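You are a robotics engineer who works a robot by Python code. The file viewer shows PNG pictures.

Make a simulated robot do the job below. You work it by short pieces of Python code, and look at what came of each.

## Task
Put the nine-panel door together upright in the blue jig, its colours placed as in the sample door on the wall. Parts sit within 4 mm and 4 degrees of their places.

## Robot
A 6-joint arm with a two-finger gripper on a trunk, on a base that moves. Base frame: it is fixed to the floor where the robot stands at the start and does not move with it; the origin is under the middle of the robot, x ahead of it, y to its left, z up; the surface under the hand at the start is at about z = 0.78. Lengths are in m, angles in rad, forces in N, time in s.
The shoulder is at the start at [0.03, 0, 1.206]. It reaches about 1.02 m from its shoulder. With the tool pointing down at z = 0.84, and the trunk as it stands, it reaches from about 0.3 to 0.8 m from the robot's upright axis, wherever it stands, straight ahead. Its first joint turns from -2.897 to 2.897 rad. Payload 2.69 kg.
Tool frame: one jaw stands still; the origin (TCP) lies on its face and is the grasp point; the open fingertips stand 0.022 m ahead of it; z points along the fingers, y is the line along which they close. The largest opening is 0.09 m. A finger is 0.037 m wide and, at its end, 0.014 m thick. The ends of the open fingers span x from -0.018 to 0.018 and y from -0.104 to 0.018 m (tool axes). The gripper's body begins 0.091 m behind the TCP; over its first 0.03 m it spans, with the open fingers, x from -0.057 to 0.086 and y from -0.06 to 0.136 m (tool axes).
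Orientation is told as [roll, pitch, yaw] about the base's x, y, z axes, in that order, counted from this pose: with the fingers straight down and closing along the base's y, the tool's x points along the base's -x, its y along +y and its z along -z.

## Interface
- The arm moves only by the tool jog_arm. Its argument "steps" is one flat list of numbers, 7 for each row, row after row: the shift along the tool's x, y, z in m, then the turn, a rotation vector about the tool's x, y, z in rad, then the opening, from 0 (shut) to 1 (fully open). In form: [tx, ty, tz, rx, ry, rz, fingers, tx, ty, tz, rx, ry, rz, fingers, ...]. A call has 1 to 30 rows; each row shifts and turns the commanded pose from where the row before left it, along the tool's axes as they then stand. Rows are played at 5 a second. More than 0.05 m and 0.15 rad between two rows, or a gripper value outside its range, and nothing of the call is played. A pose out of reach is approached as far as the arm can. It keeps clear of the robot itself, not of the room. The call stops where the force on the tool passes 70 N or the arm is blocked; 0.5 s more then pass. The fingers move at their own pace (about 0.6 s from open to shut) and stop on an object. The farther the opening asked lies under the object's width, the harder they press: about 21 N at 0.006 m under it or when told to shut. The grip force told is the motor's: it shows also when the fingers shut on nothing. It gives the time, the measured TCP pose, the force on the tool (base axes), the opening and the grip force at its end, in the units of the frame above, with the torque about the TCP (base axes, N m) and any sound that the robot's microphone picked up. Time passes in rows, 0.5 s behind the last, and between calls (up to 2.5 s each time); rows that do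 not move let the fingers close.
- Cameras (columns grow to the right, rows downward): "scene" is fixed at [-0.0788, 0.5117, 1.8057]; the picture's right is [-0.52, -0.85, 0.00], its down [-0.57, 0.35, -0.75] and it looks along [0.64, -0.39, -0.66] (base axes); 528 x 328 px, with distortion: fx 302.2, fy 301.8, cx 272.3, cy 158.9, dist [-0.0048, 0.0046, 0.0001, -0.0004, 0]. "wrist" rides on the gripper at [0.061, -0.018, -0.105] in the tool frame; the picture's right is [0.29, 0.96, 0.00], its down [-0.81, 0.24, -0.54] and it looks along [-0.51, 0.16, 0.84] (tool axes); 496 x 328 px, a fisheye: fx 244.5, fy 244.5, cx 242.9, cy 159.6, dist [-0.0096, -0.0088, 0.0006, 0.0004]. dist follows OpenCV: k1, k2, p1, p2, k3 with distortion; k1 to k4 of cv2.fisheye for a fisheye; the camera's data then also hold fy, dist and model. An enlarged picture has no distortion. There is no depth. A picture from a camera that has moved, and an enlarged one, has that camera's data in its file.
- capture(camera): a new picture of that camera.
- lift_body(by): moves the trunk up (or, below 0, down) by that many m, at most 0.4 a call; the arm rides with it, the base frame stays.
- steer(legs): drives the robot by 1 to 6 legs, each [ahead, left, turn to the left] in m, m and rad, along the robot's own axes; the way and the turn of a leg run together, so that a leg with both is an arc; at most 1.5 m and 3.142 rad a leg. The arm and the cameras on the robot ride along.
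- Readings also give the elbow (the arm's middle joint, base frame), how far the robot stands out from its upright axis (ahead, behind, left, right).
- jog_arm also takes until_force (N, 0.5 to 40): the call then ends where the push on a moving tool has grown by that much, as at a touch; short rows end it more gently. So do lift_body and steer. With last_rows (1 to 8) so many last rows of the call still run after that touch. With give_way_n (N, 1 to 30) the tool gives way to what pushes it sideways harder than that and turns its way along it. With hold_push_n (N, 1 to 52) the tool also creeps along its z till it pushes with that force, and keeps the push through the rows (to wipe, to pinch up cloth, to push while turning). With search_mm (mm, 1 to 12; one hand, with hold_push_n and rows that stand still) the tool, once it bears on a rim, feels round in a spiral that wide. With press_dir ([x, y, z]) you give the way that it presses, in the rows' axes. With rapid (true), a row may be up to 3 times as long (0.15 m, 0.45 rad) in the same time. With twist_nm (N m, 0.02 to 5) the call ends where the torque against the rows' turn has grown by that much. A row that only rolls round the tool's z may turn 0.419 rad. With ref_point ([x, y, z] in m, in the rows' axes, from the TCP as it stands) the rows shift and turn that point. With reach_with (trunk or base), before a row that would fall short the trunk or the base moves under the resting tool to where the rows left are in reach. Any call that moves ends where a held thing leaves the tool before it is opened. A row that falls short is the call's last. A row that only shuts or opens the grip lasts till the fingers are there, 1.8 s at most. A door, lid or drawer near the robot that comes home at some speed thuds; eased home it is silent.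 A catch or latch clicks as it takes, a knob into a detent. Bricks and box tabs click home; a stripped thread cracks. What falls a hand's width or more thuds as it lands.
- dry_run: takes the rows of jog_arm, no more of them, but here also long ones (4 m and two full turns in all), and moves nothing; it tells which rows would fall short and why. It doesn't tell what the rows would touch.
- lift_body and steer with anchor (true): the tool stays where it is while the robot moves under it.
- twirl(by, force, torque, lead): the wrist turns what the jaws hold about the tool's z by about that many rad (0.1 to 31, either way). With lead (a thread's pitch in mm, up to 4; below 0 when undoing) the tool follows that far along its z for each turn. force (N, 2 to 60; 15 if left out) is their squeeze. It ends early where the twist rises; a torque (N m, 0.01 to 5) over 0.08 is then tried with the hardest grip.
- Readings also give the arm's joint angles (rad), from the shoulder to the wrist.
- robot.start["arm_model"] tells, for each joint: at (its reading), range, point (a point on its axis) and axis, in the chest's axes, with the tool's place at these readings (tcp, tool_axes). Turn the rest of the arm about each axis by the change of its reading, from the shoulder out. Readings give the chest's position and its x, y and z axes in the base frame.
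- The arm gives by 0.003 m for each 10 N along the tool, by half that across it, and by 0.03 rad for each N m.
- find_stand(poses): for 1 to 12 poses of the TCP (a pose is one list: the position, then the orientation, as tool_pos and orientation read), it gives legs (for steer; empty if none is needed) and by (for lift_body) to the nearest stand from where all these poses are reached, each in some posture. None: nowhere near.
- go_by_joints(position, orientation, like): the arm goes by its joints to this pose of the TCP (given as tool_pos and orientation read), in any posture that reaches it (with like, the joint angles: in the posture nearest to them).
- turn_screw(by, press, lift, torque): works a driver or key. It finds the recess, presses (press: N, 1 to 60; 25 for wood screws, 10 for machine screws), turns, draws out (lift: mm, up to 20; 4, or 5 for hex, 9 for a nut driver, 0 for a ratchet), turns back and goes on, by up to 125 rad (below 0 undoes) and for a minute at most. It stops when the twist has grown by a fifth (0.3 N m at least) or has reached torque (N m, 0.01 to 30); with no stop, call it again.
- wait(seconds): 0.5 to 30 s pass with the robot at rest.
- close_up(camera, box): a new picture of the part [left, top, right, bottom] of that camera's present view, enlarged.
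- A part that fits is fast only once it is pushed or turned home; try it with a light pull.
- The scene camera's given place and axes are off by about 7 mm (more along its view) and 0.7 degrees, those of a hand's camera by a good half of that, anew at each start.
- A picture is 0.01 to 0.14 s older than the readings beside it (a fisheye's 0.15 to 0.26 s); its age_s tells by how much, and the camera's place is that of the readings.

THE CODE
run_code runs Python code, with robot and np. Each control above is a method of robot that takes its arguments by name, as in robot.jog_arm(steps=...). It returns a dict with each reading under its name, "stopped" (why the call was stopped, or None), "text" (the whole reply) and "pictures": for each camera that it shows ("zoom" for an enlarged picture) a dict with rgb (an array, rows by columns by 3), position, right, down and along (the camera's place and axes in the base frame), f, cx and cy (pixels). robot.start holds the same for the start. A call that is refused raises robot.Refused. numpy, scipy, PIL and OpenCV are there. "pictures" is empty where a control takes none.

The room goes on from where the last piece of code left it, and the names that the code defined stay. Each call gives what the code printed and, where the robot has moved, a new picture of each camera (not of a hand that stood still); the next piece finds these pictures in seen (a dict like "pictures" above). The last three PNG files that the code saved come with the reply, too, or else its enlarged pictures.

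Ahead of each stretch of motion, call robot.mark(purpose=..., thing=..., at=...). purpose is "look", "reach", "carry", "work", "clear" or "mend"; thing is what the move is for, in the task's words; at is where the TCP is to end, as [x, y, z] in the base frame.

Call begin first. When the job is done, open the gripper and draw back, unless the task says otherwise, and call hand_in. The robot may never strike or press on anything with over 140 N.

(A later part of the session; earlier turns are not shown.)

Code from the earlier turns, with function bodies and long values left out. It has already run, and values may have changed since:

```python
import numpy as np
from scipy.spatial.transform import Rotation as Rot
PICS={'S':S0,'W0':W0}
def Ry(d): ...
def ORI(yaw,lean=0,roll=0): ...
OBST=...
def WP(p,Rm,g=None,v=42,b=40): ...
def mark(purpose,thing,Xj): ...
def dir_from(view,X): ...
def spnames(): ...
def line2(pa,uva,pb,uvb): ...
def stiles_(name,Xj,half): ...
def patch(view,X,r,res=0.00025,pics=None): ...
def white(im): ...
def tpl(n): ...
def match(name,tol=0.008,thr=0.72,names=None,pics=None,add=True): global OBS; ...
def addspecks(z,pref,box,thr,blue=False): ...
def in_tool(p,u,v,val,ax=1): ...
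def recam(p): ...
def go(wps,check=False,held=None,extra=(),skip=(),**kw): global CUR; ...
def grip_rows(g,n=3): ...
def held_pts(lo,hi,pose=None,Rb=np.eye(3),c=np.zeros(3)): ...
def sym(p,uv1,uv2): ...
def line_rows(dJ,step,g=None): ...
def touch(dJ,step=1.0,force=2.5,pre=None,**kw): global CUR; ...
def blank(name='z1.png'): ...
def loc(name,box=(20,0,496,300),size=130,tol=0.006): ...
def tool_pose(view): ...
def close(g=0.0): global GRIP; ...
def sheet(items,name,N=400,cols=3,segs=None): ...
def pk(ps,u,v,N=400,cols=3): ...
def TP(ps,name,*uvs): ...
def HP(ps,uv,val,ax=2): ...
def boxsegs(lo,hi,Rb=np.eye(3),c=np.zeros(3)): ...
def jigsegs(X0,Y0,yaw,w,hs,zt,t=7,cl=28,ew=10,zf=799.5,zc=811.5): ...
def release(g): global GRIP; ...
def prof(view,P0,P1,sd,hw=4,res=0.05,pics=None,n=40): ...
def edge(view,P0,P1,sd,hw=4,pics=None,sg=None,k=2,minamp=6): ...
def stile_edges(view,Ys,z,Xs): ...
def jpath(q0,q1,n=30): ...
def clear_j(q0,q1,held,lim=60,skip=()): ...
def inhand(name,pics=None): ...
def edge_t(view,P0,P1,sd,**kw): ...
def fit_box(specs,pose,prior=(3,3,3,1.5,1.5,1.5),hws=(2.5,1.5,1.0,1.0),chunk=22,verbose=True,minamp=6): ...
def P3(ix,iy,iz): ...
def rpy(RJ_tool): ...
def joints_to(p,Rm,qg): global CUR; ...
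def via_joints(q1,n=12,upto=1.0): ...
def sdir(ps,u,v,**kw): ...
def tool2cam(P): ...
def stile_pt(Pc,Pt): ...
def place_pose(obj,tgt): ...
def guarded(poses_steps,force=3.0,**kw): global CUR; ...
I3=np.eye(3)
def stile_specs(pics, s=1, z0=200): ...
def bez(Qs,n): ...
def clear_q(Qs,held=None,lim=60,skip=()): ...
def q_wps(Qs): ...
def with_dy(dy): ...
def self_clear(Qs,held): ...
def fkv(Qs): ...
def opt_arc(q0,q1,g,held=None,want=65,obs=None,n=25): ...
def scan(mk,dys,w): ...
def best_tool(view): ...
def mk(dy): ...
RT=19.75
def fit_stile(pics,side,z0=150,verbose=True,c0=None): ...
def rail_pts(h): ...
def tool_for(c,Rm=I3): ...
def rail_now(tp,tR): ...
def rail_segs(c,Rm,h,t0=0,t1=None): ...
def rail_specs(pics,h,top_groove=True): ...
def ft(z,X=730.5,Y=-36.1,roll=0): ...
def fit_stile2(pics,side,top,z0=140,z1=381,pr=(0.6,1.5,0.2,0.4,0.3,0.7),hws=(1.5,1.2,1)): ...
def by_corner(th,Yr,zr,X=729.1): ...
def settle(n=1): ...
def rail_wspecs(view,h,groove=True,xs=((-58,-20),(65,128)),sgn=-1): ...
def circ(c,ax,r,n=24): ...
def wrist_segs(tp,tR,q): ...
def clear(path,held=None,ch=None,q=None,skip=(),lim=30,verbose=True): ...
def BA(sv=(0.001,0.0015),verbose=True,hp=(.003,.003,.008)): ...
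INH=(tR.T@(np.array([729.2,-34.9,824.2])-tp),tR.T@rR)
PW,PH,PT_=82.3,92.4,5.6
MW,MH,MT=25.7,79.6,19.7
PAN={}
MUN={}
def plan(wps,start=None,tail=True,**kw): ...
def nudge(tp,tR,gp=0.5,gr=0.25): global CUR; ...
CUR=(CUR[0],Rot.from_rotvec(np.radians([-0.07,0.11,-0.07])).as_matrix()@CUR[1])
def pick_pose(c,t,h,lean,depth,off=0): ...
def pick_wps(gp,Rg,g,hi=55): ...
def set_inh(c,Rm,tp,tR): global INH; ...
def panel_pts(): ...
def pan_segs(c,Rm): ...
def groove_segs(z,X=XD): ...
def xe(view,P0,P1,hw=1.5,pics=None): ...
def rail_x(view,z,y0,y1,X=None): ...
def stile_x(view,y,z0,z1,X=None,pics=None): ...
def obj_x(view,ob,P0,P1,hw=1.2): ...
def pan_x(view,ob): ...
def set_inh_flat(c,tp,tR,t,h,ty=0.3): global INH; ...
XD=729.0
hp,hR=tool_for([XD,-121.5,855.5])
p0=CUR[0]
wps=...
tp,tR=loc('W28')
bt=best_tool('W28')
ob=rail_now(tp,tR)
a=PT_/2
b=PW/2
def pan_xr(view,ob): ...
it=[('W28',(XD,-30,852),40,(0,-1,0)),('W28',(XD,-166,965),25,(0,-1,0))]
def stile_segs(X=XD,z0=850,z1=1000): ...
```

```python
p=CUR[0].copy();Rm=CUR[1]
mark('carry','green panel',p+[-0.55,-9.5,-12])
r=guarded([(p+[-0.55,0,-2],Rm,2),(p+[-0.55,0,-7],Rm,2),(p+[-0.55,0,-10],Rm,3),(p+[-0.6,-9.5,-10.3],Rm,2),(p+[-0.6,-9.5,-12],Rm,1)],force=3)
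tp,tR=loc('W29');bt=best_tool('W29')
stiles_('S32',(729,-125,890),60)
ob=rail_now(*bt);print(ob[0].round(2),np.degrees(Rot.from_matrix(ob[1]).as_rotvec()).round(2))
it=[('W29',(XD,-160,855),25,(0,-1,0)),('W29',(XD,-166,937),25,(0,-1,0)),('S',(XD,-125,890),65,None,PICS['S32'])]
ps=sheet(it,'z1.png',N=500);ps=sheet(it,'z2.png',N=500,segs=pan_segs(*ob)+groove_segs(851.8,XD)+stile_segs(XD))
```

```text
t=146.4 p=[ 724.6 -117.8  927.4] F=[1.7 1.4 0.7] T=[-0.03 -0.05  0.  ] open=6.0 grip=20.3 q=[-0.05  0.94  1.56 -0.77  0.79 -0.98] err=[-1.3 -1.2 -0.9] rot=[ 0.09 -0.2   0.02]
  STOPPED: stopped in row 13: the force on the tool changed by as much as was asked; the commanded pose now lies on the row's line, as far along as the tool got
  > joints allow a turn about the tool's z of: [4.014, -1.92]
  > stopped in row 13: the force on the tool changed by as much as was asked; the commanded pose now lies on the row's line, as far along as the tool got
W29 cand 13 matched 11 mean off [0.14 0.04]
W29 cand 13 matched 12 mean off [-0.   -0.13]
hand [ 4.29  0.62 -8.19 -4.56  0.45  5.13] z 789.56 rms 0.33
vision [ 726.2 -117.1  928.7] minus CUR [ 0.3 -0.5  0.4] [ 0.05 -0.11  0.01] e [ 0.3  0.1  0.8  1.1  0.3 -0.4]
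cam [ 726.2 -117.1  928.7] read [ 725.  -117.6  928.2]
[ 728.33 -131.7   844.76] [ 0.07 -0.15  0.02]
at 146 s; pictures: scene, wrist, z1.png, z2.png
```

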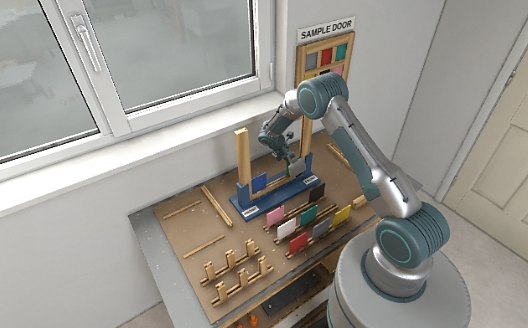

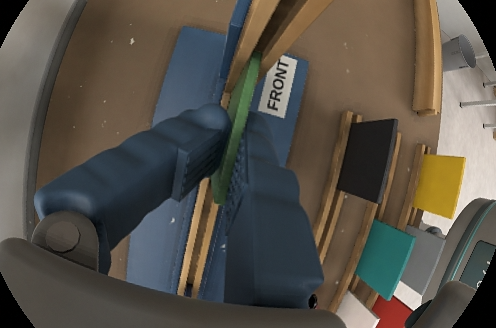

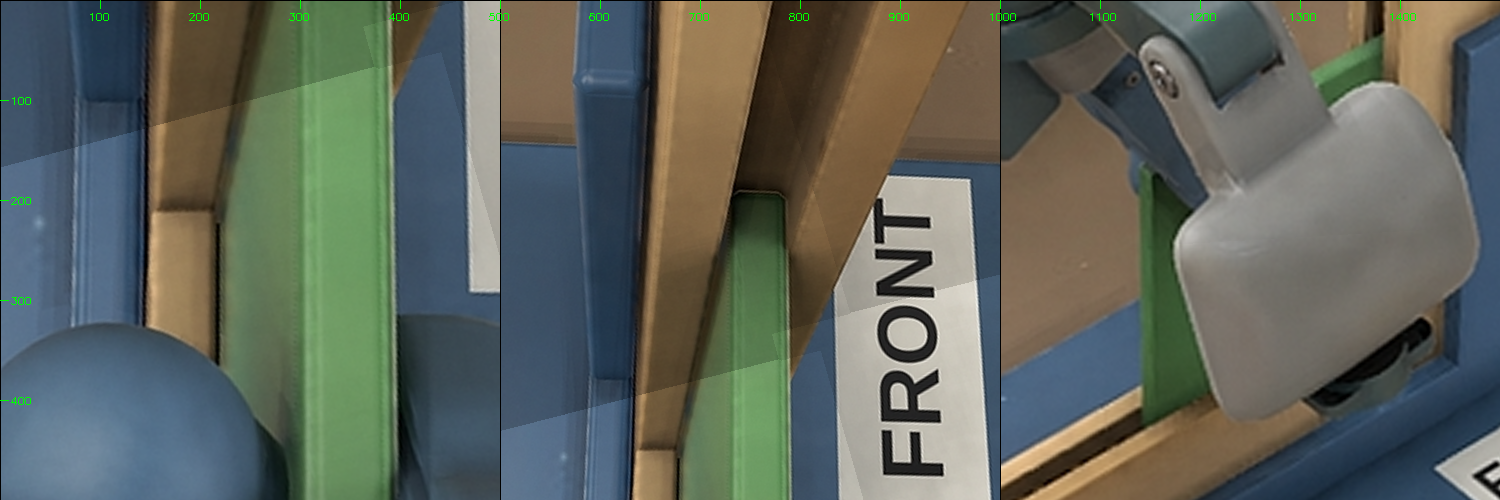

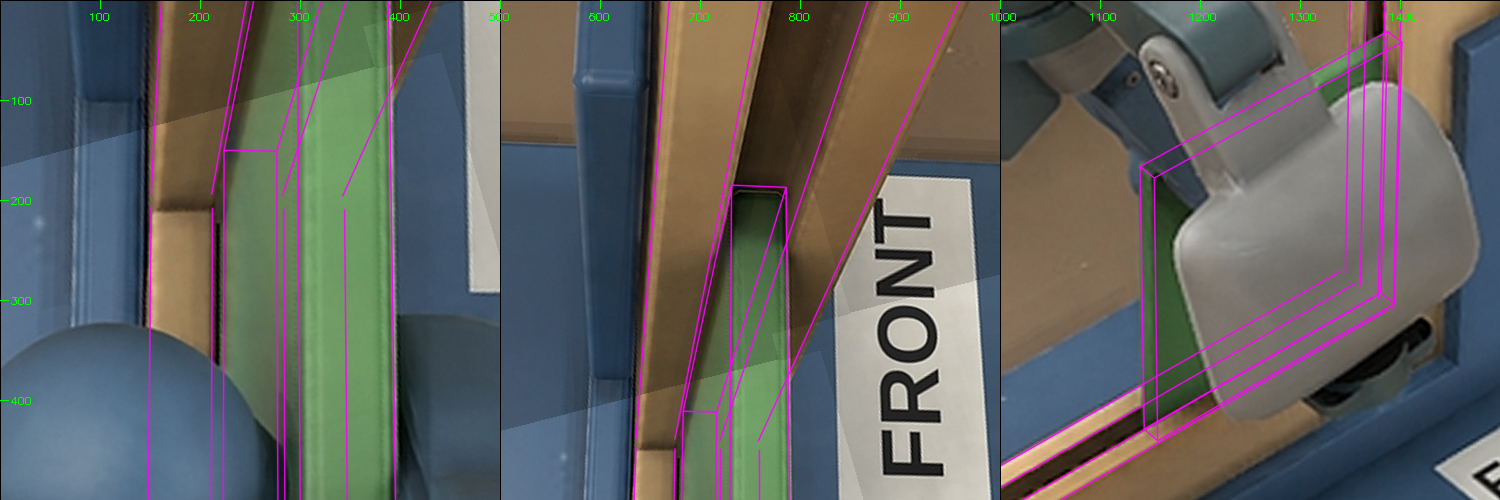

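```python
OBST['row2']=((726,-173,845),(733,-90,937.5))
del OBST['muntins']
for k,c in MUN.items(): OBST['m%d%d'%k]=(tuple(c+[-10,-13,-12]),tuple(c+[10,13,85.7]))
gp,Rg=pick_pose(MUN[(0,0)],MT,MH,-15,8,0)
p0=CUR[0]
wps=[WP(p0+[-2,1,4],CUR[1],v=12,b=2),WP(p0+[-5,14,42],CUR[1],v=30,b=20),WP([620,-20,975],ORI(90,-22),g=0.4,b=70),WP([530,150,965],Rg,b=60)]+pick_wps(gp,Rg,0.4,hi=55)
P=go(wps,check=True)
print(MT,MH,MW)
for i in range(0,len(P)): print(P[i][0].round(0),round(P[i][2],2))
```

```text
rows 17
ikerr 0.0000 qmin [-0.71  0.62  1.54 -0.77  0.52 -1.01] qmax [-0.05  0.95  2.08 -0.39  0.84 -0.53] dq 0.11 {('cam', 'stileR'): (21, 0), ('fing', 'row2'): (-1, 0), ('wrist', 'stileL'): (20, 3), ('fore', 'stileL'): (25, 3), ('neck', 'stileL'): (27, 4), ('body', 'stileL'): (23, 5), ('fing', 'm00'): (-1, 17)}
19.7 79.6 25.7
[ 726. -117.  928.] 0.0
[ 723. -113.  939.] 0.0
[ 719. -103.  964.] 0.01
[692. -79. 972.] 0.11
[661. -54. 973.] 0.23
[633. -25. 974.] 0.33
[609.   6. 973.] 0.38
[588.  40. 971.] 0.4
[570.  75. 969.] 0.4
[551. 110. 967.] 0.4
[534. 145. 962.] 0.4
[520. 178. 952.] 0.4
[509. 210. 939.] 0.4
[501. 233. 919.] 0.4
[501. 235. 896.] 0.4
[502. 235. 879.] 0.4
[504. 235. 874.] 0.4
[505. 235. 873.] 0.4
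at 146 s; pictures: none, as the robot has not moved
```

```python
wps=[WP(p0+[-2,1,4],CUR[1],v=12,b=2),WP(p0+[-5,10,42],CUR[1],v=30,b=20),WP([605,-50,975],ORI(90,-22),g=0.4,b=70),WP([525,150,965],Rg,b=60)]+pick_wps(gp,Rg,0.4,hi=55)
P=go(wps,check=True)
mark('clear','green panel',wps[1]['p'])
release(0.24)
mark('reach','muntin',gp)
r=go(wps);r=close()
del OBST['m00']
tp,tR=loc('W30');bt=best_tool('W30');print((bt[0]-CUR[0]).round(2),np.degrees(Rot.from_matrix(bt[1]@CUR[1].T).as_rotvec()).round(2))
stiles_('S33',(729,-125,890),60)
def mun_segs(c,Rm): return boxsegs((-MT/2,-MW/2,0),(MT/2,MW/2,MH),Rm,c)+boxsegs((-2.85,-5.5,-6),(2.85,5.5,0),Rm,c)+boxsegs((-2.85,-5.5,MH),(2.85,5.5,MH+6),Rm,c)
it=[('W30',MUN[(0,0)]+[0,0,60],40),('S',(XD,-125,890),65,None,PICS['S33'])]
ps=sheet(it,'z1.png',N=600,cols=2);ps=sheet(it,'z2.png',N=600,cols=2,segs=mun_segs(MUN[(0,0)],I3)+pan_segs(np.array([XD,-131.7,844.7]),I3))
```

```text
rows 17
ikerr 0.0000 qmin [-0.71  0.6   1.54 -0.77  0.52 -1.02] qmax [-0.05  0.95  2.1  -0.39  0.83 -0.53] dq 0.13 {('cam', 'stileR'): (21, 0), ('fing', 'row2'): (-1, 0), ('fing', 'm00'): (-1, 17)}
t=146.9 p=[ 724.2 -118.1  927. ] F=[-0.5  0.5  0.2] T=[-0.   -0.02  0.  ] open=21.7 grip=0.1 q=[-0.05  0.94  1.56 -0.77  0.8  -0.98] err=[-1.7 -1.5 -1.3] rot=[ 0.09 -0.1  -0.03]
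  > mean force: [0.31, 0.06, 0.4]
  > joints allow a turn about the tool's z of: [4.014, -1.92]
t=151.4 p=[504.1 232.8 873.7] F=[0.6 0.2 0.4] T=[-0.01  0.01  0.  ] open=35.6 grip=0.0 q=[-0.7   0.84  1.99 -0.44  0.52 -0.52] err=[-0.4 -2.4  0.5] rot=[ 0.05 -0.06 -0.3 ]
  > joints allow a turn about the tool's z of: [3.491, -2.443]
t=152.1 p=[504.5 234.9 872.7] F=[-0.  -0.1 -0.7] T=[-0.01 -0.01  0.  ] open=18.8 grip=20.6 q=[-0.7   0.84  1.98 -0.44  0.52 -0.52] err=[-0.1 -0.3 -0.5] rot=[-0.07  0.06 -0.33]
  > mean force: [-0.37, 0.26, 0.37]
  > joints allow a turn about the tool's z of: [3.491, -2.443]
W30 cand 13 matched 13 mean off [1.14 0.58]
W30 cand 13 matched 13 mean off [-0.  0.]
hand [ 4.35  0.59 -8.13 -4.51  0.29  5.18] z 789.55 rms 0.33
vision [504.8 234.4 873.9] minus CUR [ 0.2 -0.8  0.7] [-0.14 -0.05 -0.22] e [-0.6 -0.7 -1.5  1.   0.   1.3]
cam [504.8 234.4 873.9] read [504.9 234.8 873.6]
[ 0.28 -0.57  0.53] [-0.1   0.   -0.28]
at 152 s; pictures: scene, wrist, z1.png, z2.png
```

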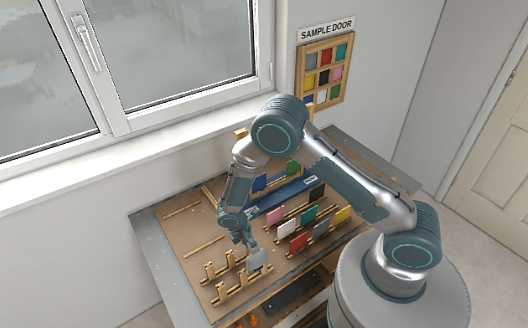

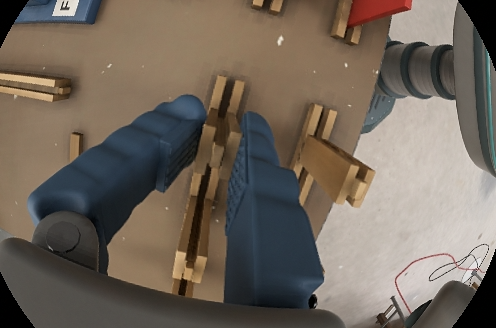

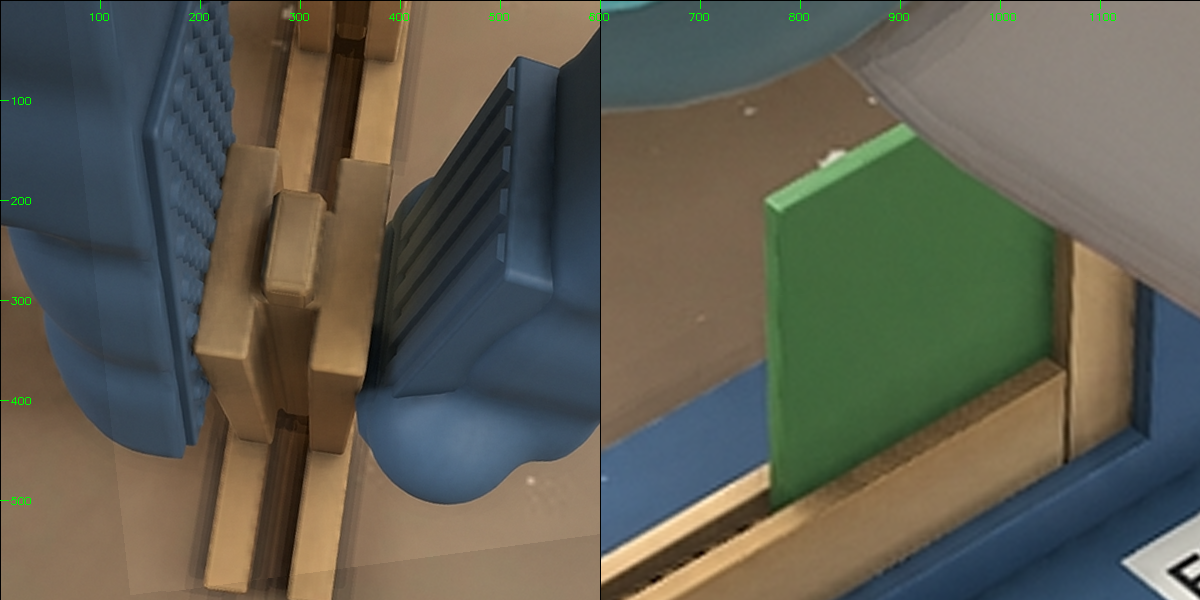

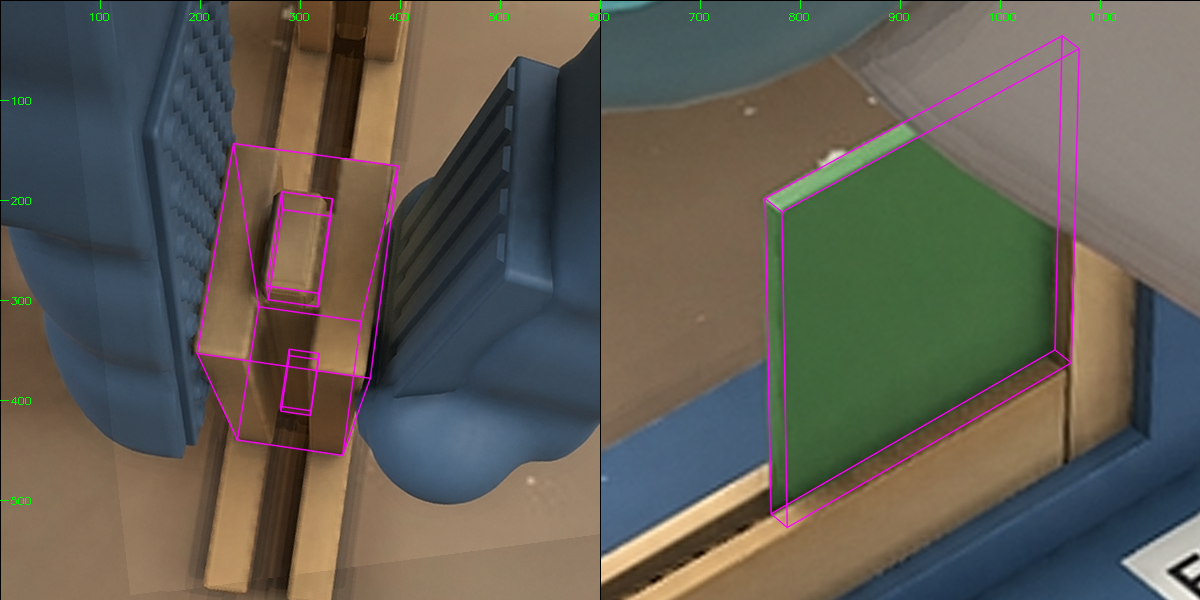

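```python
def mun_specs(v,bottom=True):
    a,b=MT/2,MW/2;g=3.65
    S=[(v,None,(a,-b+1,MH),(a,b-1,MH)),(v,None,(-a,-b+1,MH),(-a,b-1,MH)),
       (v,None,(-a,-b,2),(-a,-b,MH-2)),(v,None,(a,-b,2),(a,-b,MH-2)),(v,None,(g,-b,2),(g,-b,MH-2)),
       (v,None,(-a+1,-b,MH),(-g-.7,-b,MH)),(v,None,(a-1,-b,MH),(g+.7,-b,MH)),(v,None,(-a+1,b,MH),(-g-.7,b,MH)),(v,None,(a-1,b,MH),(g+.7,b,MH))]
    if bottom: S+=[(v,None,(-a+1,-b,0),(-g-.7,-b,0)),(v,None,(a-1,-b,0),(g+.7,-b,0))]
    return S
ob=fit_box(mun_specs('W30'),(MUN[(0,0)],I3),prior=(1,1,0.3,0.7,0.7,0.7),hws=(1.2,0.9,0.8),chunk=20)
print(ob[0],ob[0]+ob[1]@[0,0,MH])
ps=sheet([('W30',MUN[(0,0)]+[0,0,60],28)],'z1.png',N=700,cols=1,segs=mun_segs(*ob))
set_inh(*ob,tp,tR);print('normal in tool',(INH[1]@[1,0,0]).round(4),'face y',(INH[0]+INH[1]@[-MT/2,0,MH-15]).round(2))
nudge(*bt,0.7,0.3)
def mun_pts():
    g=np.stack(np.meshgrid(np.linspace(-MT/2,MT/2,2),np.linspace(-MW/2,MW/2,3),np.linspace(-6,MH+6,9)),-1).reshape(-1,3);return INH[0]+g@INH[1].T
hp,hR=tool_for([XD,-74.2,861.3]);p0=CUR[0]
wps=[WP(p0+[0,0,14],CUR[1],v=14,b=5),WP(p0+[0,-5,112],CUR[1],v=42,b=35),WP([560,60,988],hR,b=60),WP([650,-62,984],hR,b=50),WP(hp+[-2,6,36],hR,b=25),WP(hp+[0,0,8],hR,v=22,b=4),WP(hp,hR,v=6)]
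P=go(wps,check=True,held=mun_pts());print(hp)
```

```text
shift [ 0.07  0.03 -0.05] +- [0.17 0.13 0.27] rot [-0.04 -0.45 -0.27] +- [0.13 0.16 0.45]
 res {0: (1, 0.11), 1: (1, -0.24), 2: (4, -0.11), 3: (4, -0.02), 4: (4, 0.1), 5: (1, -0.09), 6: (1, 0.04), 7: (1, 0.01), 8: (1, -0.06), 9: (1, -0.05), 10: (1, 0.0)}
[514.4388 235.2338 801.5562] [513.8071 235.2945 881.1537]
INH [-19.69  -9.57  69.61]
normal in tool [ 0.0027 -1.     -0.0066] face y [-2.89  0.74  7.3 ]
rows 17
ikerr 0.0000 qmin [-0.69  0.56  1.56 -0.45  0.52 -1.32] qmax [-0.02  0.9   2.09 -0.34  0.75 -0.54] dq 0.14 {('held', 'bench'): (7, 0), ('held', 'p_pink'): (26, 9), ('held', 'row2'): (7, 17), ('fing', 'row2'): (8, 17), ('held', 'door'): (3, 17)}
[719.9458 -75.0904 933.6984]
at 152 s; pictures: z1.png
```

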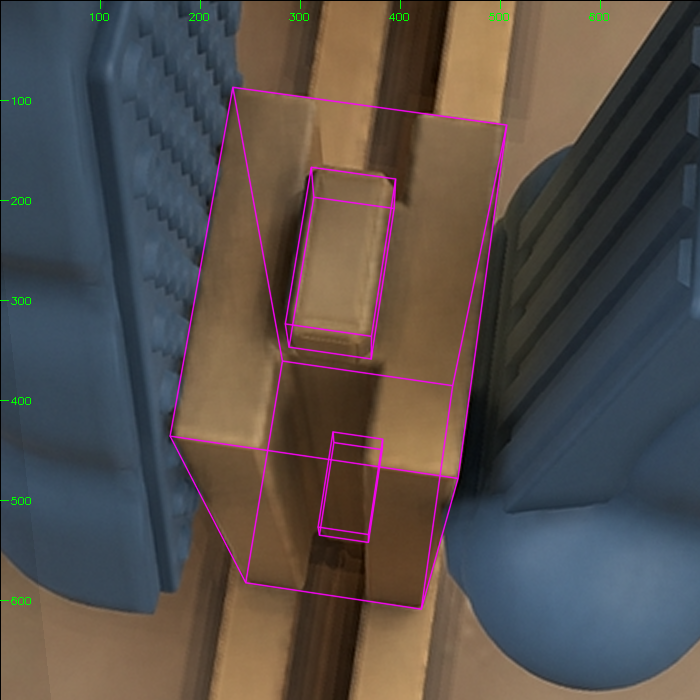

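```python
mark('carry','muntin',hp+[0,-10,-9.5])
r=go(wps)
tp,tR=loc('W31');bt=best_tool('W31')
ob=rail_now(tp,tR);print(ob[0].round(2),np.degrees(Rot.from_matrix(ob[1]).as_rotvec()).round(2))
ob=fit_box(mun_specs('W31',False),ob,prior=(0.5,0.5,0.3,0.3,0.3,0.3),hws=(1.0,0.8),chunk=20);print(ob[0].round(2),(ob[0]+ob[1]@[0,0,MH]).round(2))
stiles_('S34',(729,-85,890),60)
it=[('W31',(XD,-90,860),25,(0,-1,0)),('W31',(XD,-90,937),25,(0,-1,0)),('S',(XD,-85,890),65,None,PICS['S34'])]
gr=np.array([XD,-131.7,844.7])
ps=sheet(it,'z1.png',N=500);ps=sheet(it,'z2.png',N=500,segs=mun_segs(*ob)+pan_segs(gr,I3)+groove_segs(851.8,XD))
rail_x('W31',851.8,-20,15);rail_x('W31',851.8,-130,-100)
print('panel top',[obj_x('W31',(gr,I3),(x,b-25,PH-.5),(x,b-3,PH-.5),hw=1.8) for x in (-a,a)])
print('panel end',edge('W31',gr+[-1.5,b,PH-.5],gr+[1.5,b,PH-.5],(0,1,0),hw=2.5))
```

```text
t=156.4 p=[720.2 -74.5 932.2] F=[-1.   0.2 -0.7] T=[-0.   -0.05 -0.01] open=18.8 grip=21.1 q=[-0.03  0.88  1.58 -0.41  0.71 -1.29] err=[ 0.2  0.6 -1.5] rot=[0.14 0.26 0.14]
  > joints allow a turn about the tool's z of: [4.189, -1.571]
W31 cand 15 matched 13 mean off [-0.19  1.14]
W31 cand 15 matched 14 mean off [-0.01  0.01]
hand [ 4.39  0.58 -8.13 -4.34  0.17  5.18] z 789.51 rms 0.33
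vision [720.4 -75.9 933.7] minus CUR [ 0.4 -0.8 -0. ] [-0.    0.15  0.21] e [ 0.1 -0.4  0.8 -0.4 -0.9  0.5]
cam [720.4 -75.9 933.7] read [720.6 -74.6 933.1]
[729.25 -74.98 861.23] [-0.    0.15  0.21]
shift [-0.12  0.09 -0.09] +- [0.15 0.24 0.27] rot [ 0.03  0.09 -0.06] +- [0.19 0.14 0.27]
 res {0: (1, 0.05), 1: (1, -0.2), 2: (4, -0.17), 3: (4, 0.03), 4: (4, 0.2), 5: (1, -0.05), 6: (1, -0.0), 7: (1, -0.05), 8: (1, -0.0)}
[729.13 -74.89 861.14] [729.46 -74.93 940.74]
rail -20 15 [(-0.35, 56), (-0.1, -50), (-0.35, 72), (-0.1, -96)]
rail -130 -100 [(-1.0, 27), (1.2, -27), (-1.2, -52), (-0.25, -71)]
panel top [(-1.05, 37), (1.7, -38)]
panel end [(1.05, -27), (1.6, -36)]
at 156 s; pictures: scene, wrist, z1.png, z2.png
```

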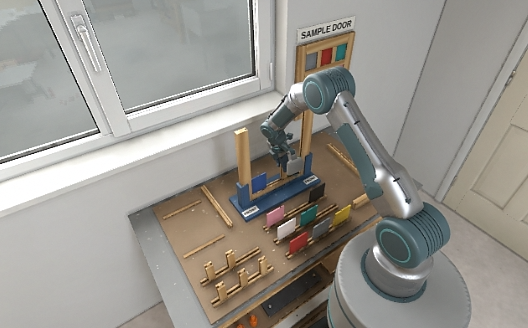

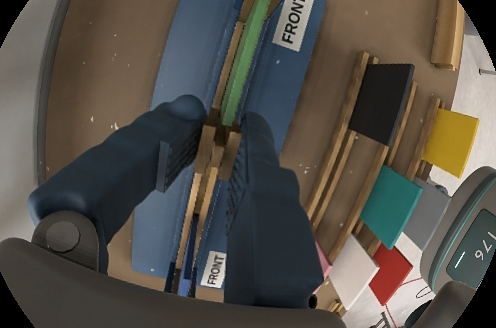

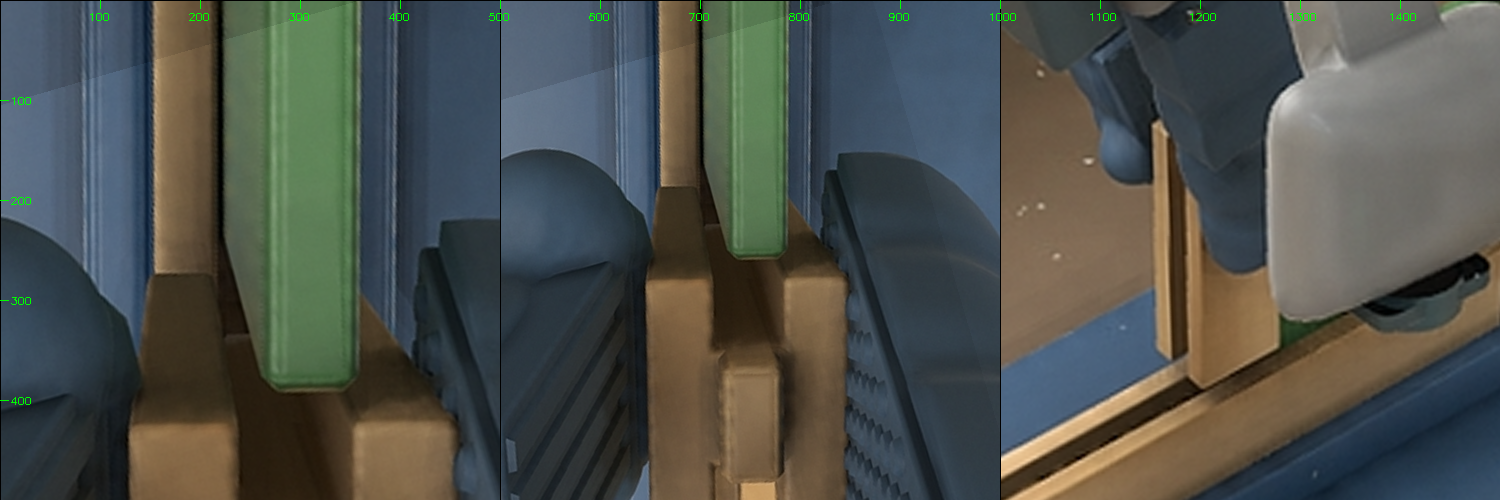

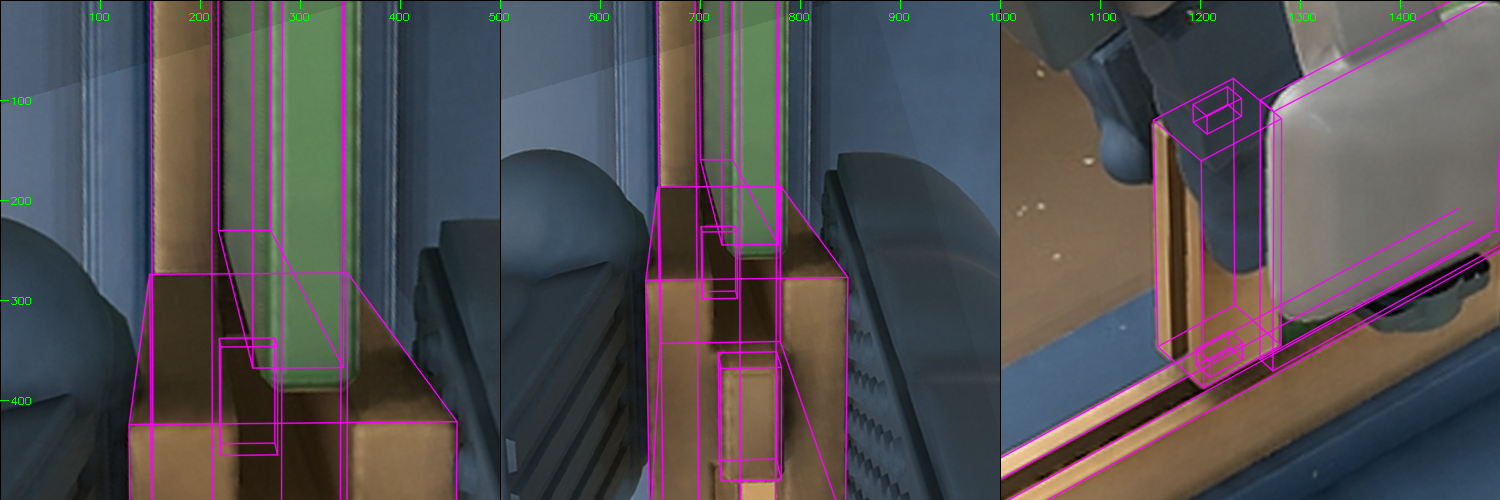

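```python
Rt=Ry(-0.25)
T=[place_pose(ob,(np.array(c),Rt)) for c in ([728.7,-74.9,859.2],[728.7,-74.9,855],[728.65,-74.9,852.9],[728.6,-84.0,852.7],[728.6,-84.0,851.0])]
mark('carry','muntin',T[-1][0])
r=guarded([(*T[0],2),(*T[1],1.5),(*T[2],2.2),(*T[3],1.9),(*T[4],0.9)],force=3)
tp,tR=loc('W32');bt=best_tool('W32')
ob=rail_now(tp,tR)
ob=fit_box(mun_specs('W32',False),ob,prior=(0.5,0.5,0.3,0.3,0.3,0.3),hws=(1.0,0.8),chunk=20,verbose=False);print(ob[0].round(2),(ob[0]+ob[1]@[0,0,MH]).round(2))
stiles_('S35',(729,-85,890),60)
it=[('W32',(XD,-90,937),25,(0,-1,0)),('S',(XD,-85,890),65,None,PICS['S35'])]
ps=sheet(it,'z1.png',N=600,cols=2)
```

```text
t=159.6 p=[718.6 -83.5 923.8] F=[ 0.6 -0.2  0.6] T=[ 0.03 -0.03  0.  ] open=18.8 grip=20.5 q=[-0.01  0.89  1.59 -0.42  0.68 -1.29] err=[-0.2  0.6 -1.4] rot=[0.23 0.09 0.35]
  STOPPED: stopped in row 13: the force on the tool changed by as much as was asked; the commanded pose now lies on the row's line, as far along as the tool got
  > joints allow a turn about the tool's z of: [4.189, -1.745]
  > stopped in row 13: the force on the tool changed by as much as was asked; the commanded pose now lies on the row's line, as far along as the tool got
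W32 cand 15 matched 14 mean off [ 0.57 -0.63]
W32 cand 15 matched 14 mean off [0.   0.02]
hand [ 4.41  0.62 -8.13 -4.27  0.1   5.18] z 789.53 rms 0.34
vision [718.9 -83.7 924.6] minus CUR [ 0.1  0.4 -0.5] [ 0.18 -0.03  0.37] e [-0.3  0.5  0.2  0.4  0.7  0.2]
cam [718.9 -83.7 924.6] read [719.  -83.6 924.7]
[728.41 -82.64 852.3 ] [727.84 -82.76 931.9 ]
at 160 s; pictures: scene, wrist, z1.png
```

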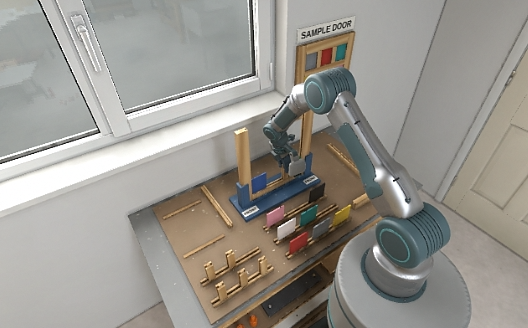

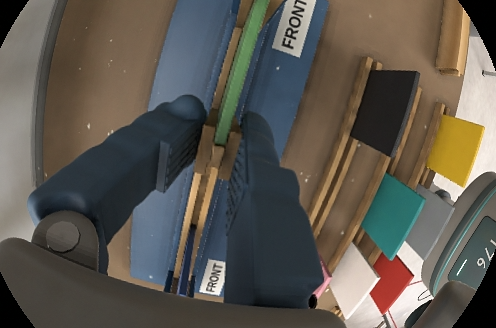

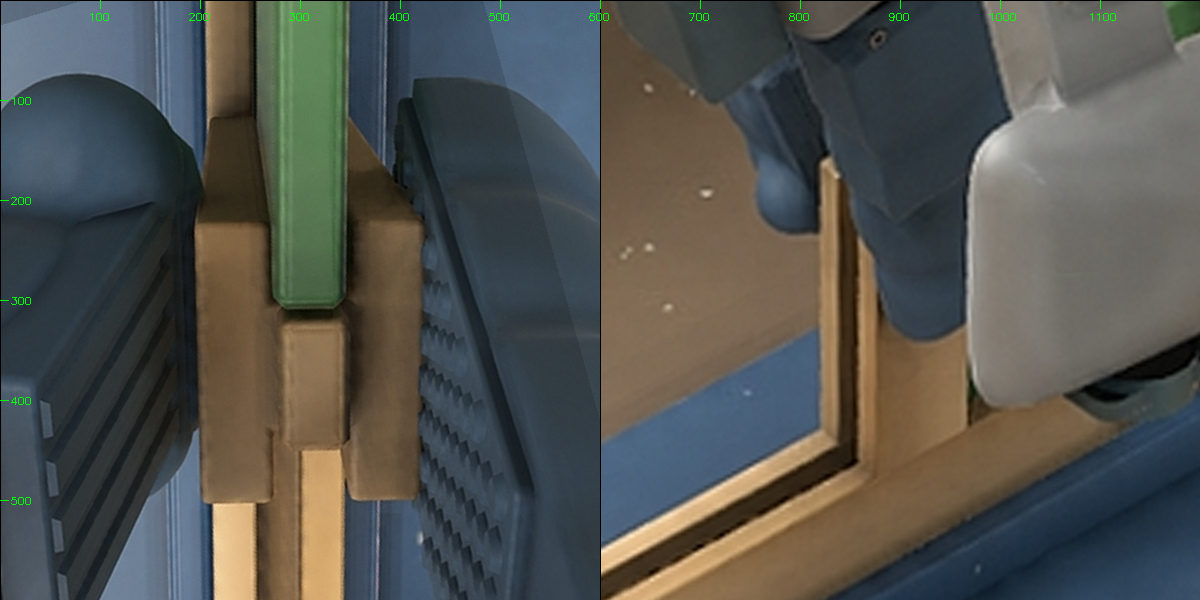

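```python
OBST['row2']=((726,-173,845),(733,-90,937.5));OBST['munR']=((718.5,-96,852),(739,-70,938))
def fetch_mun(key,lean,via,label='muntin',prev='muntin',rel=0.4,up=(-5,4,45)):
    global wps,gp,Rg
    gp,Rg=pick_pose(MUN[key],MT,MH,lean,8,0);p0=CUR[0]
    Rmid=Rot.from_matrix([CUR[1],Rg]).mean().as_matrix()
    wps=[WP(p0+[-2.5,0,4],CUR[1],v=12,b=2),WP(p0+up,CUR[1],v=30,b=20),WP(via[0],Rmid,g=0.4,b=70),WP(via[1],Rg,b=60)]+pick_wps(gp,Rg,0.4,hi=55)
    return go(wps,check=True)
P=fetch_mun((0,1),8,[[610,-20,975],[525,220,965]])
hp_,hR_=np.array([XD-9.8,13.3,851.8+71.6]),ORI(90,8)
print('at place');clear([(hp_,hR_)]);
```

```text
rows 18
ikerr 0.0000 qmin [-0.68  0.58  1.57 -0.42  0.26 -1.47] qmax [-0.01  0.91  2.12  0.46  0.73 -1.29] dq 0.12 {('cam', 'stileR'): (23, 0), ('fing', 'row2'): (6, 0), ('fing', 'munR'): (-1, 0), ('fing', 'm01'): (-1, 18)}
at place
ikerr 0.0000 qmin [-0.02  0.9   1.57  0.22  0.69 -1.79] qmax [-0.02  0.9   1.57  0.22  0.69 -1.79] dq 0 {('fing', 'row'): (6, 0)}
at 160 s; pictures: none, as the robot has not moved
```

```python
mark('clear','muntin',wps[1]['p'])
release(0.4)
mark('reach','muntin',gp)
r=go(wps);r=close()
def after_mun(key,v):
    global tp,tR,bt,ob
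    del OBST['m%d%d'%key]
    tp,tR=loc(v);bt=best_tool(v)
    ob=fit_box(mun_specs(v),(MUN[key],I3),prior=(1,1,0.3,0.7,0.7,0.7),hws=(1.2,0.9,0.8),chunk=20)
    set_inh(*ob,tp,tR);print('normal in tool',(INH[1]@[1,0,0]).round(4),'face y',(INH[0]+INH[1]@[-MT/2,0,MH-15]).round(2))
    nudge(*bt,0.7,0.3)
after_mun((0,1),'W33')
stiles_('S36',(729,-85,890),60)
mR=np.array([728.6,-82.7,851.8]);gr=np.array([728.5,-130.2,844.7])
it=[('W33',MUN[(0,1)]+[0,0,60],30),('S',(XD,-85,890),65,None,PICS['S36'])]
ps=sheet(it,'z1.png',N=600,cols=2,segs=mun_segs(*ob)+pan_segs(gr,I3)+mun_segs(mR,I3))
hp,hR=tool_for([XD,3.3,861.3]);p0=CUR[0]
wps=[WP(p0+[0,0,14],CUR[1],v=14,b=5),WP(p0+[0,-3,118],CUR[1],v=42,b=30),WP([560,130,995],hR,b=60),WP([650,10,984],hR,b=50),WP(hp+[-2,-1,36],hR,b=25),WP(hp+[0,0,8],hR,v=22,b=4),WP(hp,hR,v=6)]
P=go(wps,check=True,held=mun_pts());print(hp)
```

```text
t=160.1 p=[718.2 -84.  923.3] F=[ 0.3 -0.1  0.1] T=[ 0.03 -0.01  0.04] open=36.0 grip=0.0 q=[-0.01  0.9   1.59 -0.42  0.68 -1.29] err=[-0.6  0.1 -1.9] rot=[0.29 0.2  0.32]
  > mean force: [-0.19, 0.15, 0.51]
  > joints allow a turn about the tool's z of: [4.189, -1.745]
t=164.6 p=[504.1 314.8 872.9] F=[ 0.4 -0.9  0.9] T=[0.01 0.03 0.03] open=36.0 grip=0.1 q=[-0.68  0.82  2.02  0.48  0.25 -1.42] err=[-0.6 -0.4 -0.3] rot=[ 0.02 -0.17  0.06]
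  > joints allow a turn about the tool's z of: [4.363, -1.571]
t=165.4 p=[504.4 314.5 872.8] F=[ 1.2  0.  -0.1] T=[-0.01 -0.04  0.01] open=18.9 grip=21.5 q=[-0.68  0.82  2.02  0.48  0.25 -1.42] err=[-0.3 -0.8 -0.4] rot=[-0.09 -0.06  0.07]
  > mean force: [0.06, -0.1, 0.13]
  > joints allow a turn about the tool's z of: [4.363, -1.571]
W33 cand 14 matched 14 mean off [0.11 0.02]
W33 cand 14 matched 14 mean off [-0.   -0.01]
hand [ 4.41  0.61 -8.12 -4.3   0.07  5.21] z 789.52 rms 0.34
vision [504.7 314.3 873.8] minus CUR [-0.1 -0.9  0.6] [-0.06 -0.05  0.03] e [-0.1 -0.1 -0.1  0.1  0.  -0.8]
cam [504.7 314.3 873.8] read [504.8 314.  873.6]
shift [-0.46 -0.01 -0.01] +- [0.18 0.23 0.26] rot [ 0.11 -0.28 -0.25] +- [0.19 0.16 0.53]
 res {0: (1, 0.23), 1: (1, -0.27), 2: (4, -0.3), 3: (4, -0.03), 4: (4, 0.12), 5: (1, -0.08), 6: (1, 0.06), 7: (1, 0.09), 8: (1, -0.11), 9: (1, -0.01), 10: (1, 0.54)}
INH [ 9.13 -9.33 71.67]
normal in tool [ 0.0044 -1.     -0.0045] face y [0.28 0.77 7.72]
rows 17
ikerr 0.0000 qmin [-0.67  0.52  1.56  0.2   0.26 -1.81] qmax [ 0.    0.89  2.11  0.47  0.75 -1.23] dq 0.14 {('held', 'bench'): (7, 0), ('body', 'stileL'): (29, 11), ('held', 'row'): (6, 14), ('fing', 'row'): (6, 16), ('held', 'door'): (3, 17)}
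[719.9544   2.5328 933.5796]
at 165 s; pictures: scene, wrist, z1.png
```

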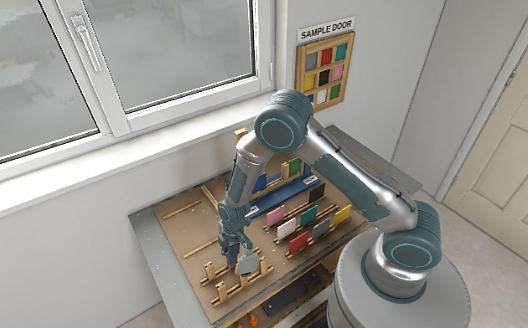

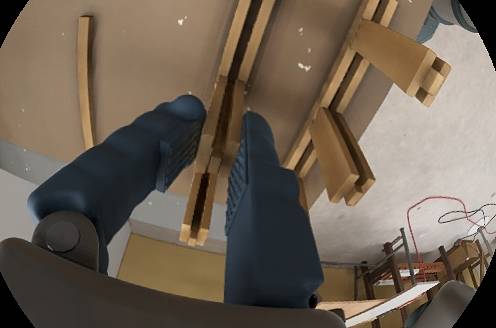

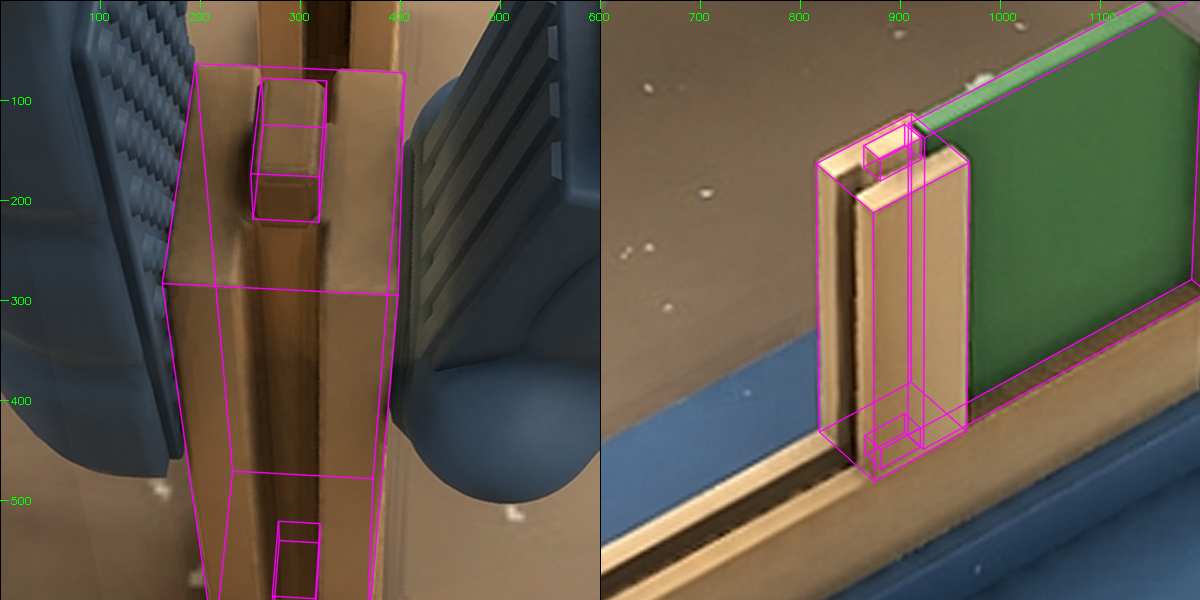

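```python
hp,hR=tool_for([XD-0.2,2.6,861.3])
wps=[WP(p0+[0,0,14],CUR[1],v=14,b=5),WP(p0+[0,-3,118],CUR[1],v=42,b=30),WP([555,130,995],hR,b=60),WP([645,4,984],hR,b=50),WP(hp+[-2,-2,36],hR,b=25),WP(hp+[0,0,8],hR,v=22,b=4),WP(hp,hR,v=6)]
mark('carry','muntin',hp+[0,11,-9.5])
r=go(wps)
def hover_mun(v,s,Yc,zr,pc,side):
    global tp,tR,bt,ob,ps
    tp,tR=loc(v);bt=best_tool(v)
    ob=rail_now(tp,tR)
    ob=fit_box(mun_specs(v,side>0),ob,prior=(0.5,0.5,0.3,0.3,0.3,0.3),hws=(1.0,0.8),chunk=20,verbose=False);print('muntin',ob[0].round(2),(ob[0]+ob[1]@[0,0,MH]).round(2),np.degrees(Rot.from_matrix(ob[1]).as_rotvec()).round(2))
    stiles_(s,(729,Yc,zr+40),60)
    up=(0,0,1) if side>0 else (0,-1,0)
    it=[(v,(XD,Yc-12,zr+5),25,up),(v,(XD,Yc+side*12,zr+85),25,up),('S',(XD,Yc,zr+40),65,None,PICS[s])]
    ps=sheet(it,'z1.png',N=500);ps=sheet(it,'z2.png',N=500,segs=mun_segs(*ob)+pan_segs(pc,I3)+groove_segs(zr,XD))
    a=PT_/2;b=PW/2
    if side>0: rail_x(v,zr,-35,-15);rail_x(v,zr,-65,-35)
    else: rail_x(v,zr,-20,15)
    for y0,y1 in ((-b+3,-b+20),(-b+20,0),(0,b-20),(b-20,b-3)): print('panel top',round(pc[1]+y0),round(pc[1]+y1),[edge(v,pc+[x,y0,PH-.5],pc+[x,y1,PH-.5],(1,0,0),hw=1.8) for x in (-a,a)])
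    print('panel end',edge(v,pc+[-1.5,-side*b,PH-.5],pc+[1.5,-side*b,PH-.5],(0,1,0),hw=2.5))
bl=np.array([XD,61,844.7])
hover_mun('W34','S37',2.6,851.8,bl,1)
```

```text
t=169.9 p=[719.7   2.3 933. ] F=[-0.4  0.1  0.4] T=[ 0.01 -0.03 -0.06] open=18.9 grip=21.0 q=[ 0.    0.87  1.58  0.22  0.7  -1.8 ] err=[-0.   0.4 -0.6] rot=[ 0.19 -0.05 -0.18]
  > joints allow a turn about the tool's z of: [4.712, -1.222]
W34 cand 7 matched 7 mean off [-0.66  1.45]
W34 cand 8 matched 8 mean off [-0.1  -0.06]
hand [ 4.41  0.59 -8.15 -4.27  0.08  5.14] z 789.59 rms 0.34
vision [720.4   1.4 933.3] minus CUR [ 0.7 -0.4 -0.3] [ 0.09 -0.08 -0.17] e [ 0.2 -0.7 -1.5  0.8 -0.4  0.5]
cam [720.4   1.4 933.3] read [720.1   1.8 933.8]
muntin [729.57   2.34 860.99] [729.49   2.44 940.59] [-0.08 -0.06 -0.19]
rail -35 -15 [(-0.6, 42), (-0.3, -27), (-0.65, 53), (-0.3, -74)]
rail -65 -35 [(-0.6, 43), (-0.35, -30), (-0.65, 50), (-0.35, -68)]
panel top 23 40 [[(-0.95, 77), (-0.65, -38)], [(-1.0, -39), (1.3, -58)]]
panel top 40 61 [[(-0.95, 93), (-0.6, -33)], [(-0.95, -33), (0.85, -53)]]
panel top 61 82 [[(-0.85, 77), (-0.5, -24)], [(-0.8, -22), (0.4, -40)]]
panel top 82 99 [[(-0.8, 59), (-0.45, -11)], [(-0.8, -18), (-0.05, -38)]]
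panel end [(-2.35, -102), (1.6, 29)]
at 170 s; pictures: scene, wrist, z1.png, z2.png
```

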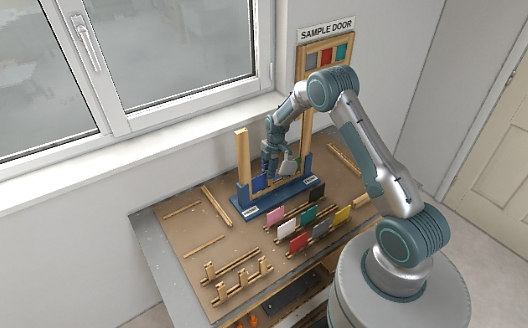

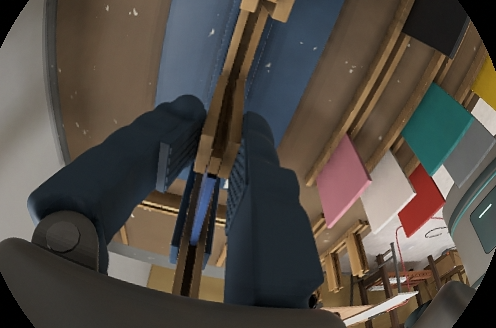

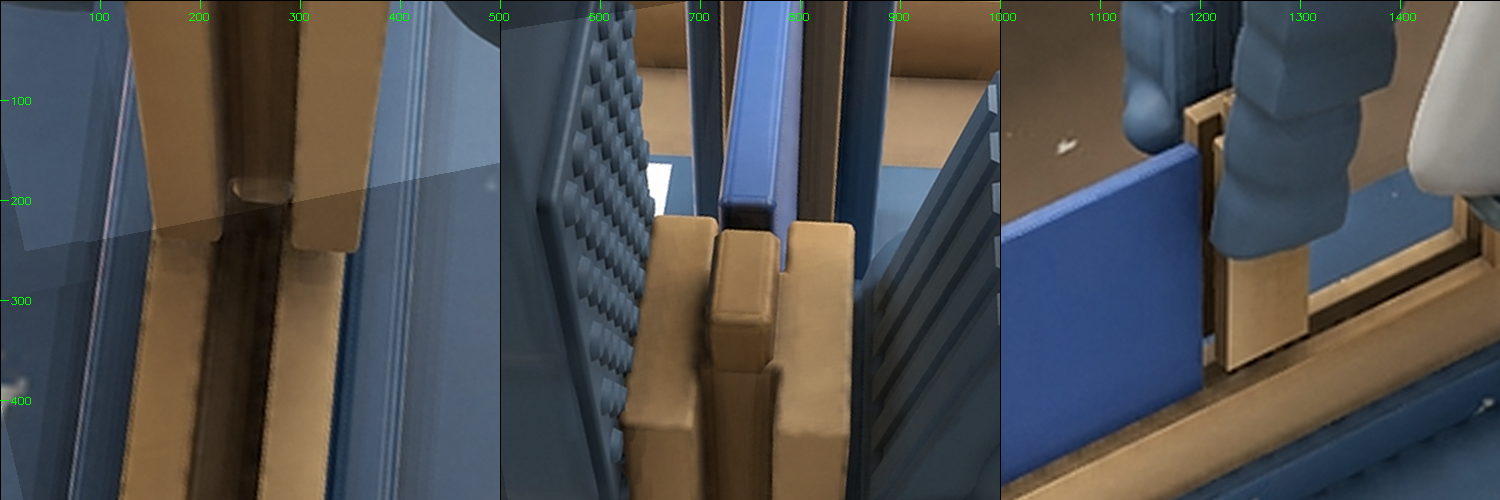

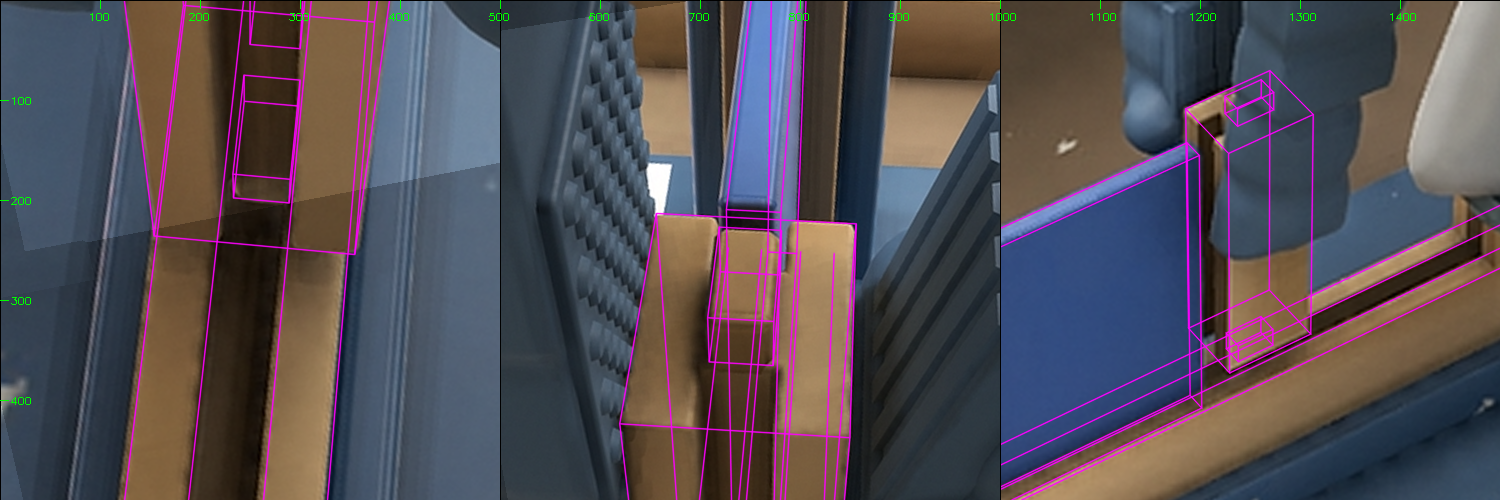

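```python
def put_mun(X,Xtop,y0,y1,zr,force=3):
    Rt=Ry(np.degrees((Xtop-X)/MH))
    T=[place_pose(ob,(np.array(c),Rt)) for c in ([X,y0,zr+7.4],[X,y0,zr+3.2],[X,y0,zr+1.1],[X,y1,zr+0.9],[X,y1,zr-0.8])]
    mark('carry','muntin',T[-1][0])
    return guarded([(*T[0],2),(*T[1],1.5),(*T[2],2.2),(*T[3],1.9),(*T[4],0.9)],force=force)
def check_mun(v,s,Yc,zr,side):
    global tp,tR,bt,ob,ps
    tp,tR=loc(v);bt=best_tool(v);ob=rail_now(tp,tR)
    ob=fit_box(mun_specs(v,False),ob,prior=(0.5,0.5,0.3,0.3,0.3,0.3),hws=(1.0,0.8),chunk=20,verbose=False);print('muntin',ob[0].round(2),(ob[0]+ob[1]@[0,0,MH]).round(2))
    stiles_(s,(729,Yc,zr+40),60)
    it=[(v,(XD,Yc+side*6,zr+85),25,(0,0,1) if side>0 else (0,-1,0)),('S',(XD,Yc,zr+40),65,None,PICS[s])]
    ps=sheet(it,'z1.png',N=600,cols=2)
r=put_mun(728.65,728.4,2.4,13.8,851.8)
check_mun('W35','S38',13,851.8,1)
```

```text
t=173.6 p=[719.3  13.4 923.1] F=[0.2 0.9 1.5] T=[ 0.02 -0.03  0.  ] open=18.9 grip=20.7 q=[-0.02  0.89  1.59  0.22  0.69 -1.8 ] err=[ 0.6  0.2 -0.6] rot=[0.11 0.07 0.21]
  STOPPED: stopped in row 15: the force on the tool changed by as much as was asked; the commanded pose now lies on the row's line, as far along as the tool got
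  > joints allow a turn about the tool's z of: [4.712, -1.222]
  > stopped in row 15: the force on the tool changed by as much as was asked; the commanded pose now lies on the row's line, as far along as the tool got
W35 cand 6 matched 6 mean off [ 1.83 -2.02]
W35 cand 6 matched 6 mean off [-0.    0.01]
hand [ 4.42  0.59 -8.09 -4.32  0.08  5.19] z 789.51 rms 0.34
vision [719.3  13.3 924.7] minus CUR [0.7 0.1 1. ] [0.1  0.04 0.17] e [-0.6  0.8  0.3  1.7  2.   1. ]
cam [719.3  13.3 924.7] read [719.7  13.  923.9]
muntin [728.33  14.33 852.43] [728.31  14.29 932.03]
at 174 s; pictures: scene, wrist, z1.png
```

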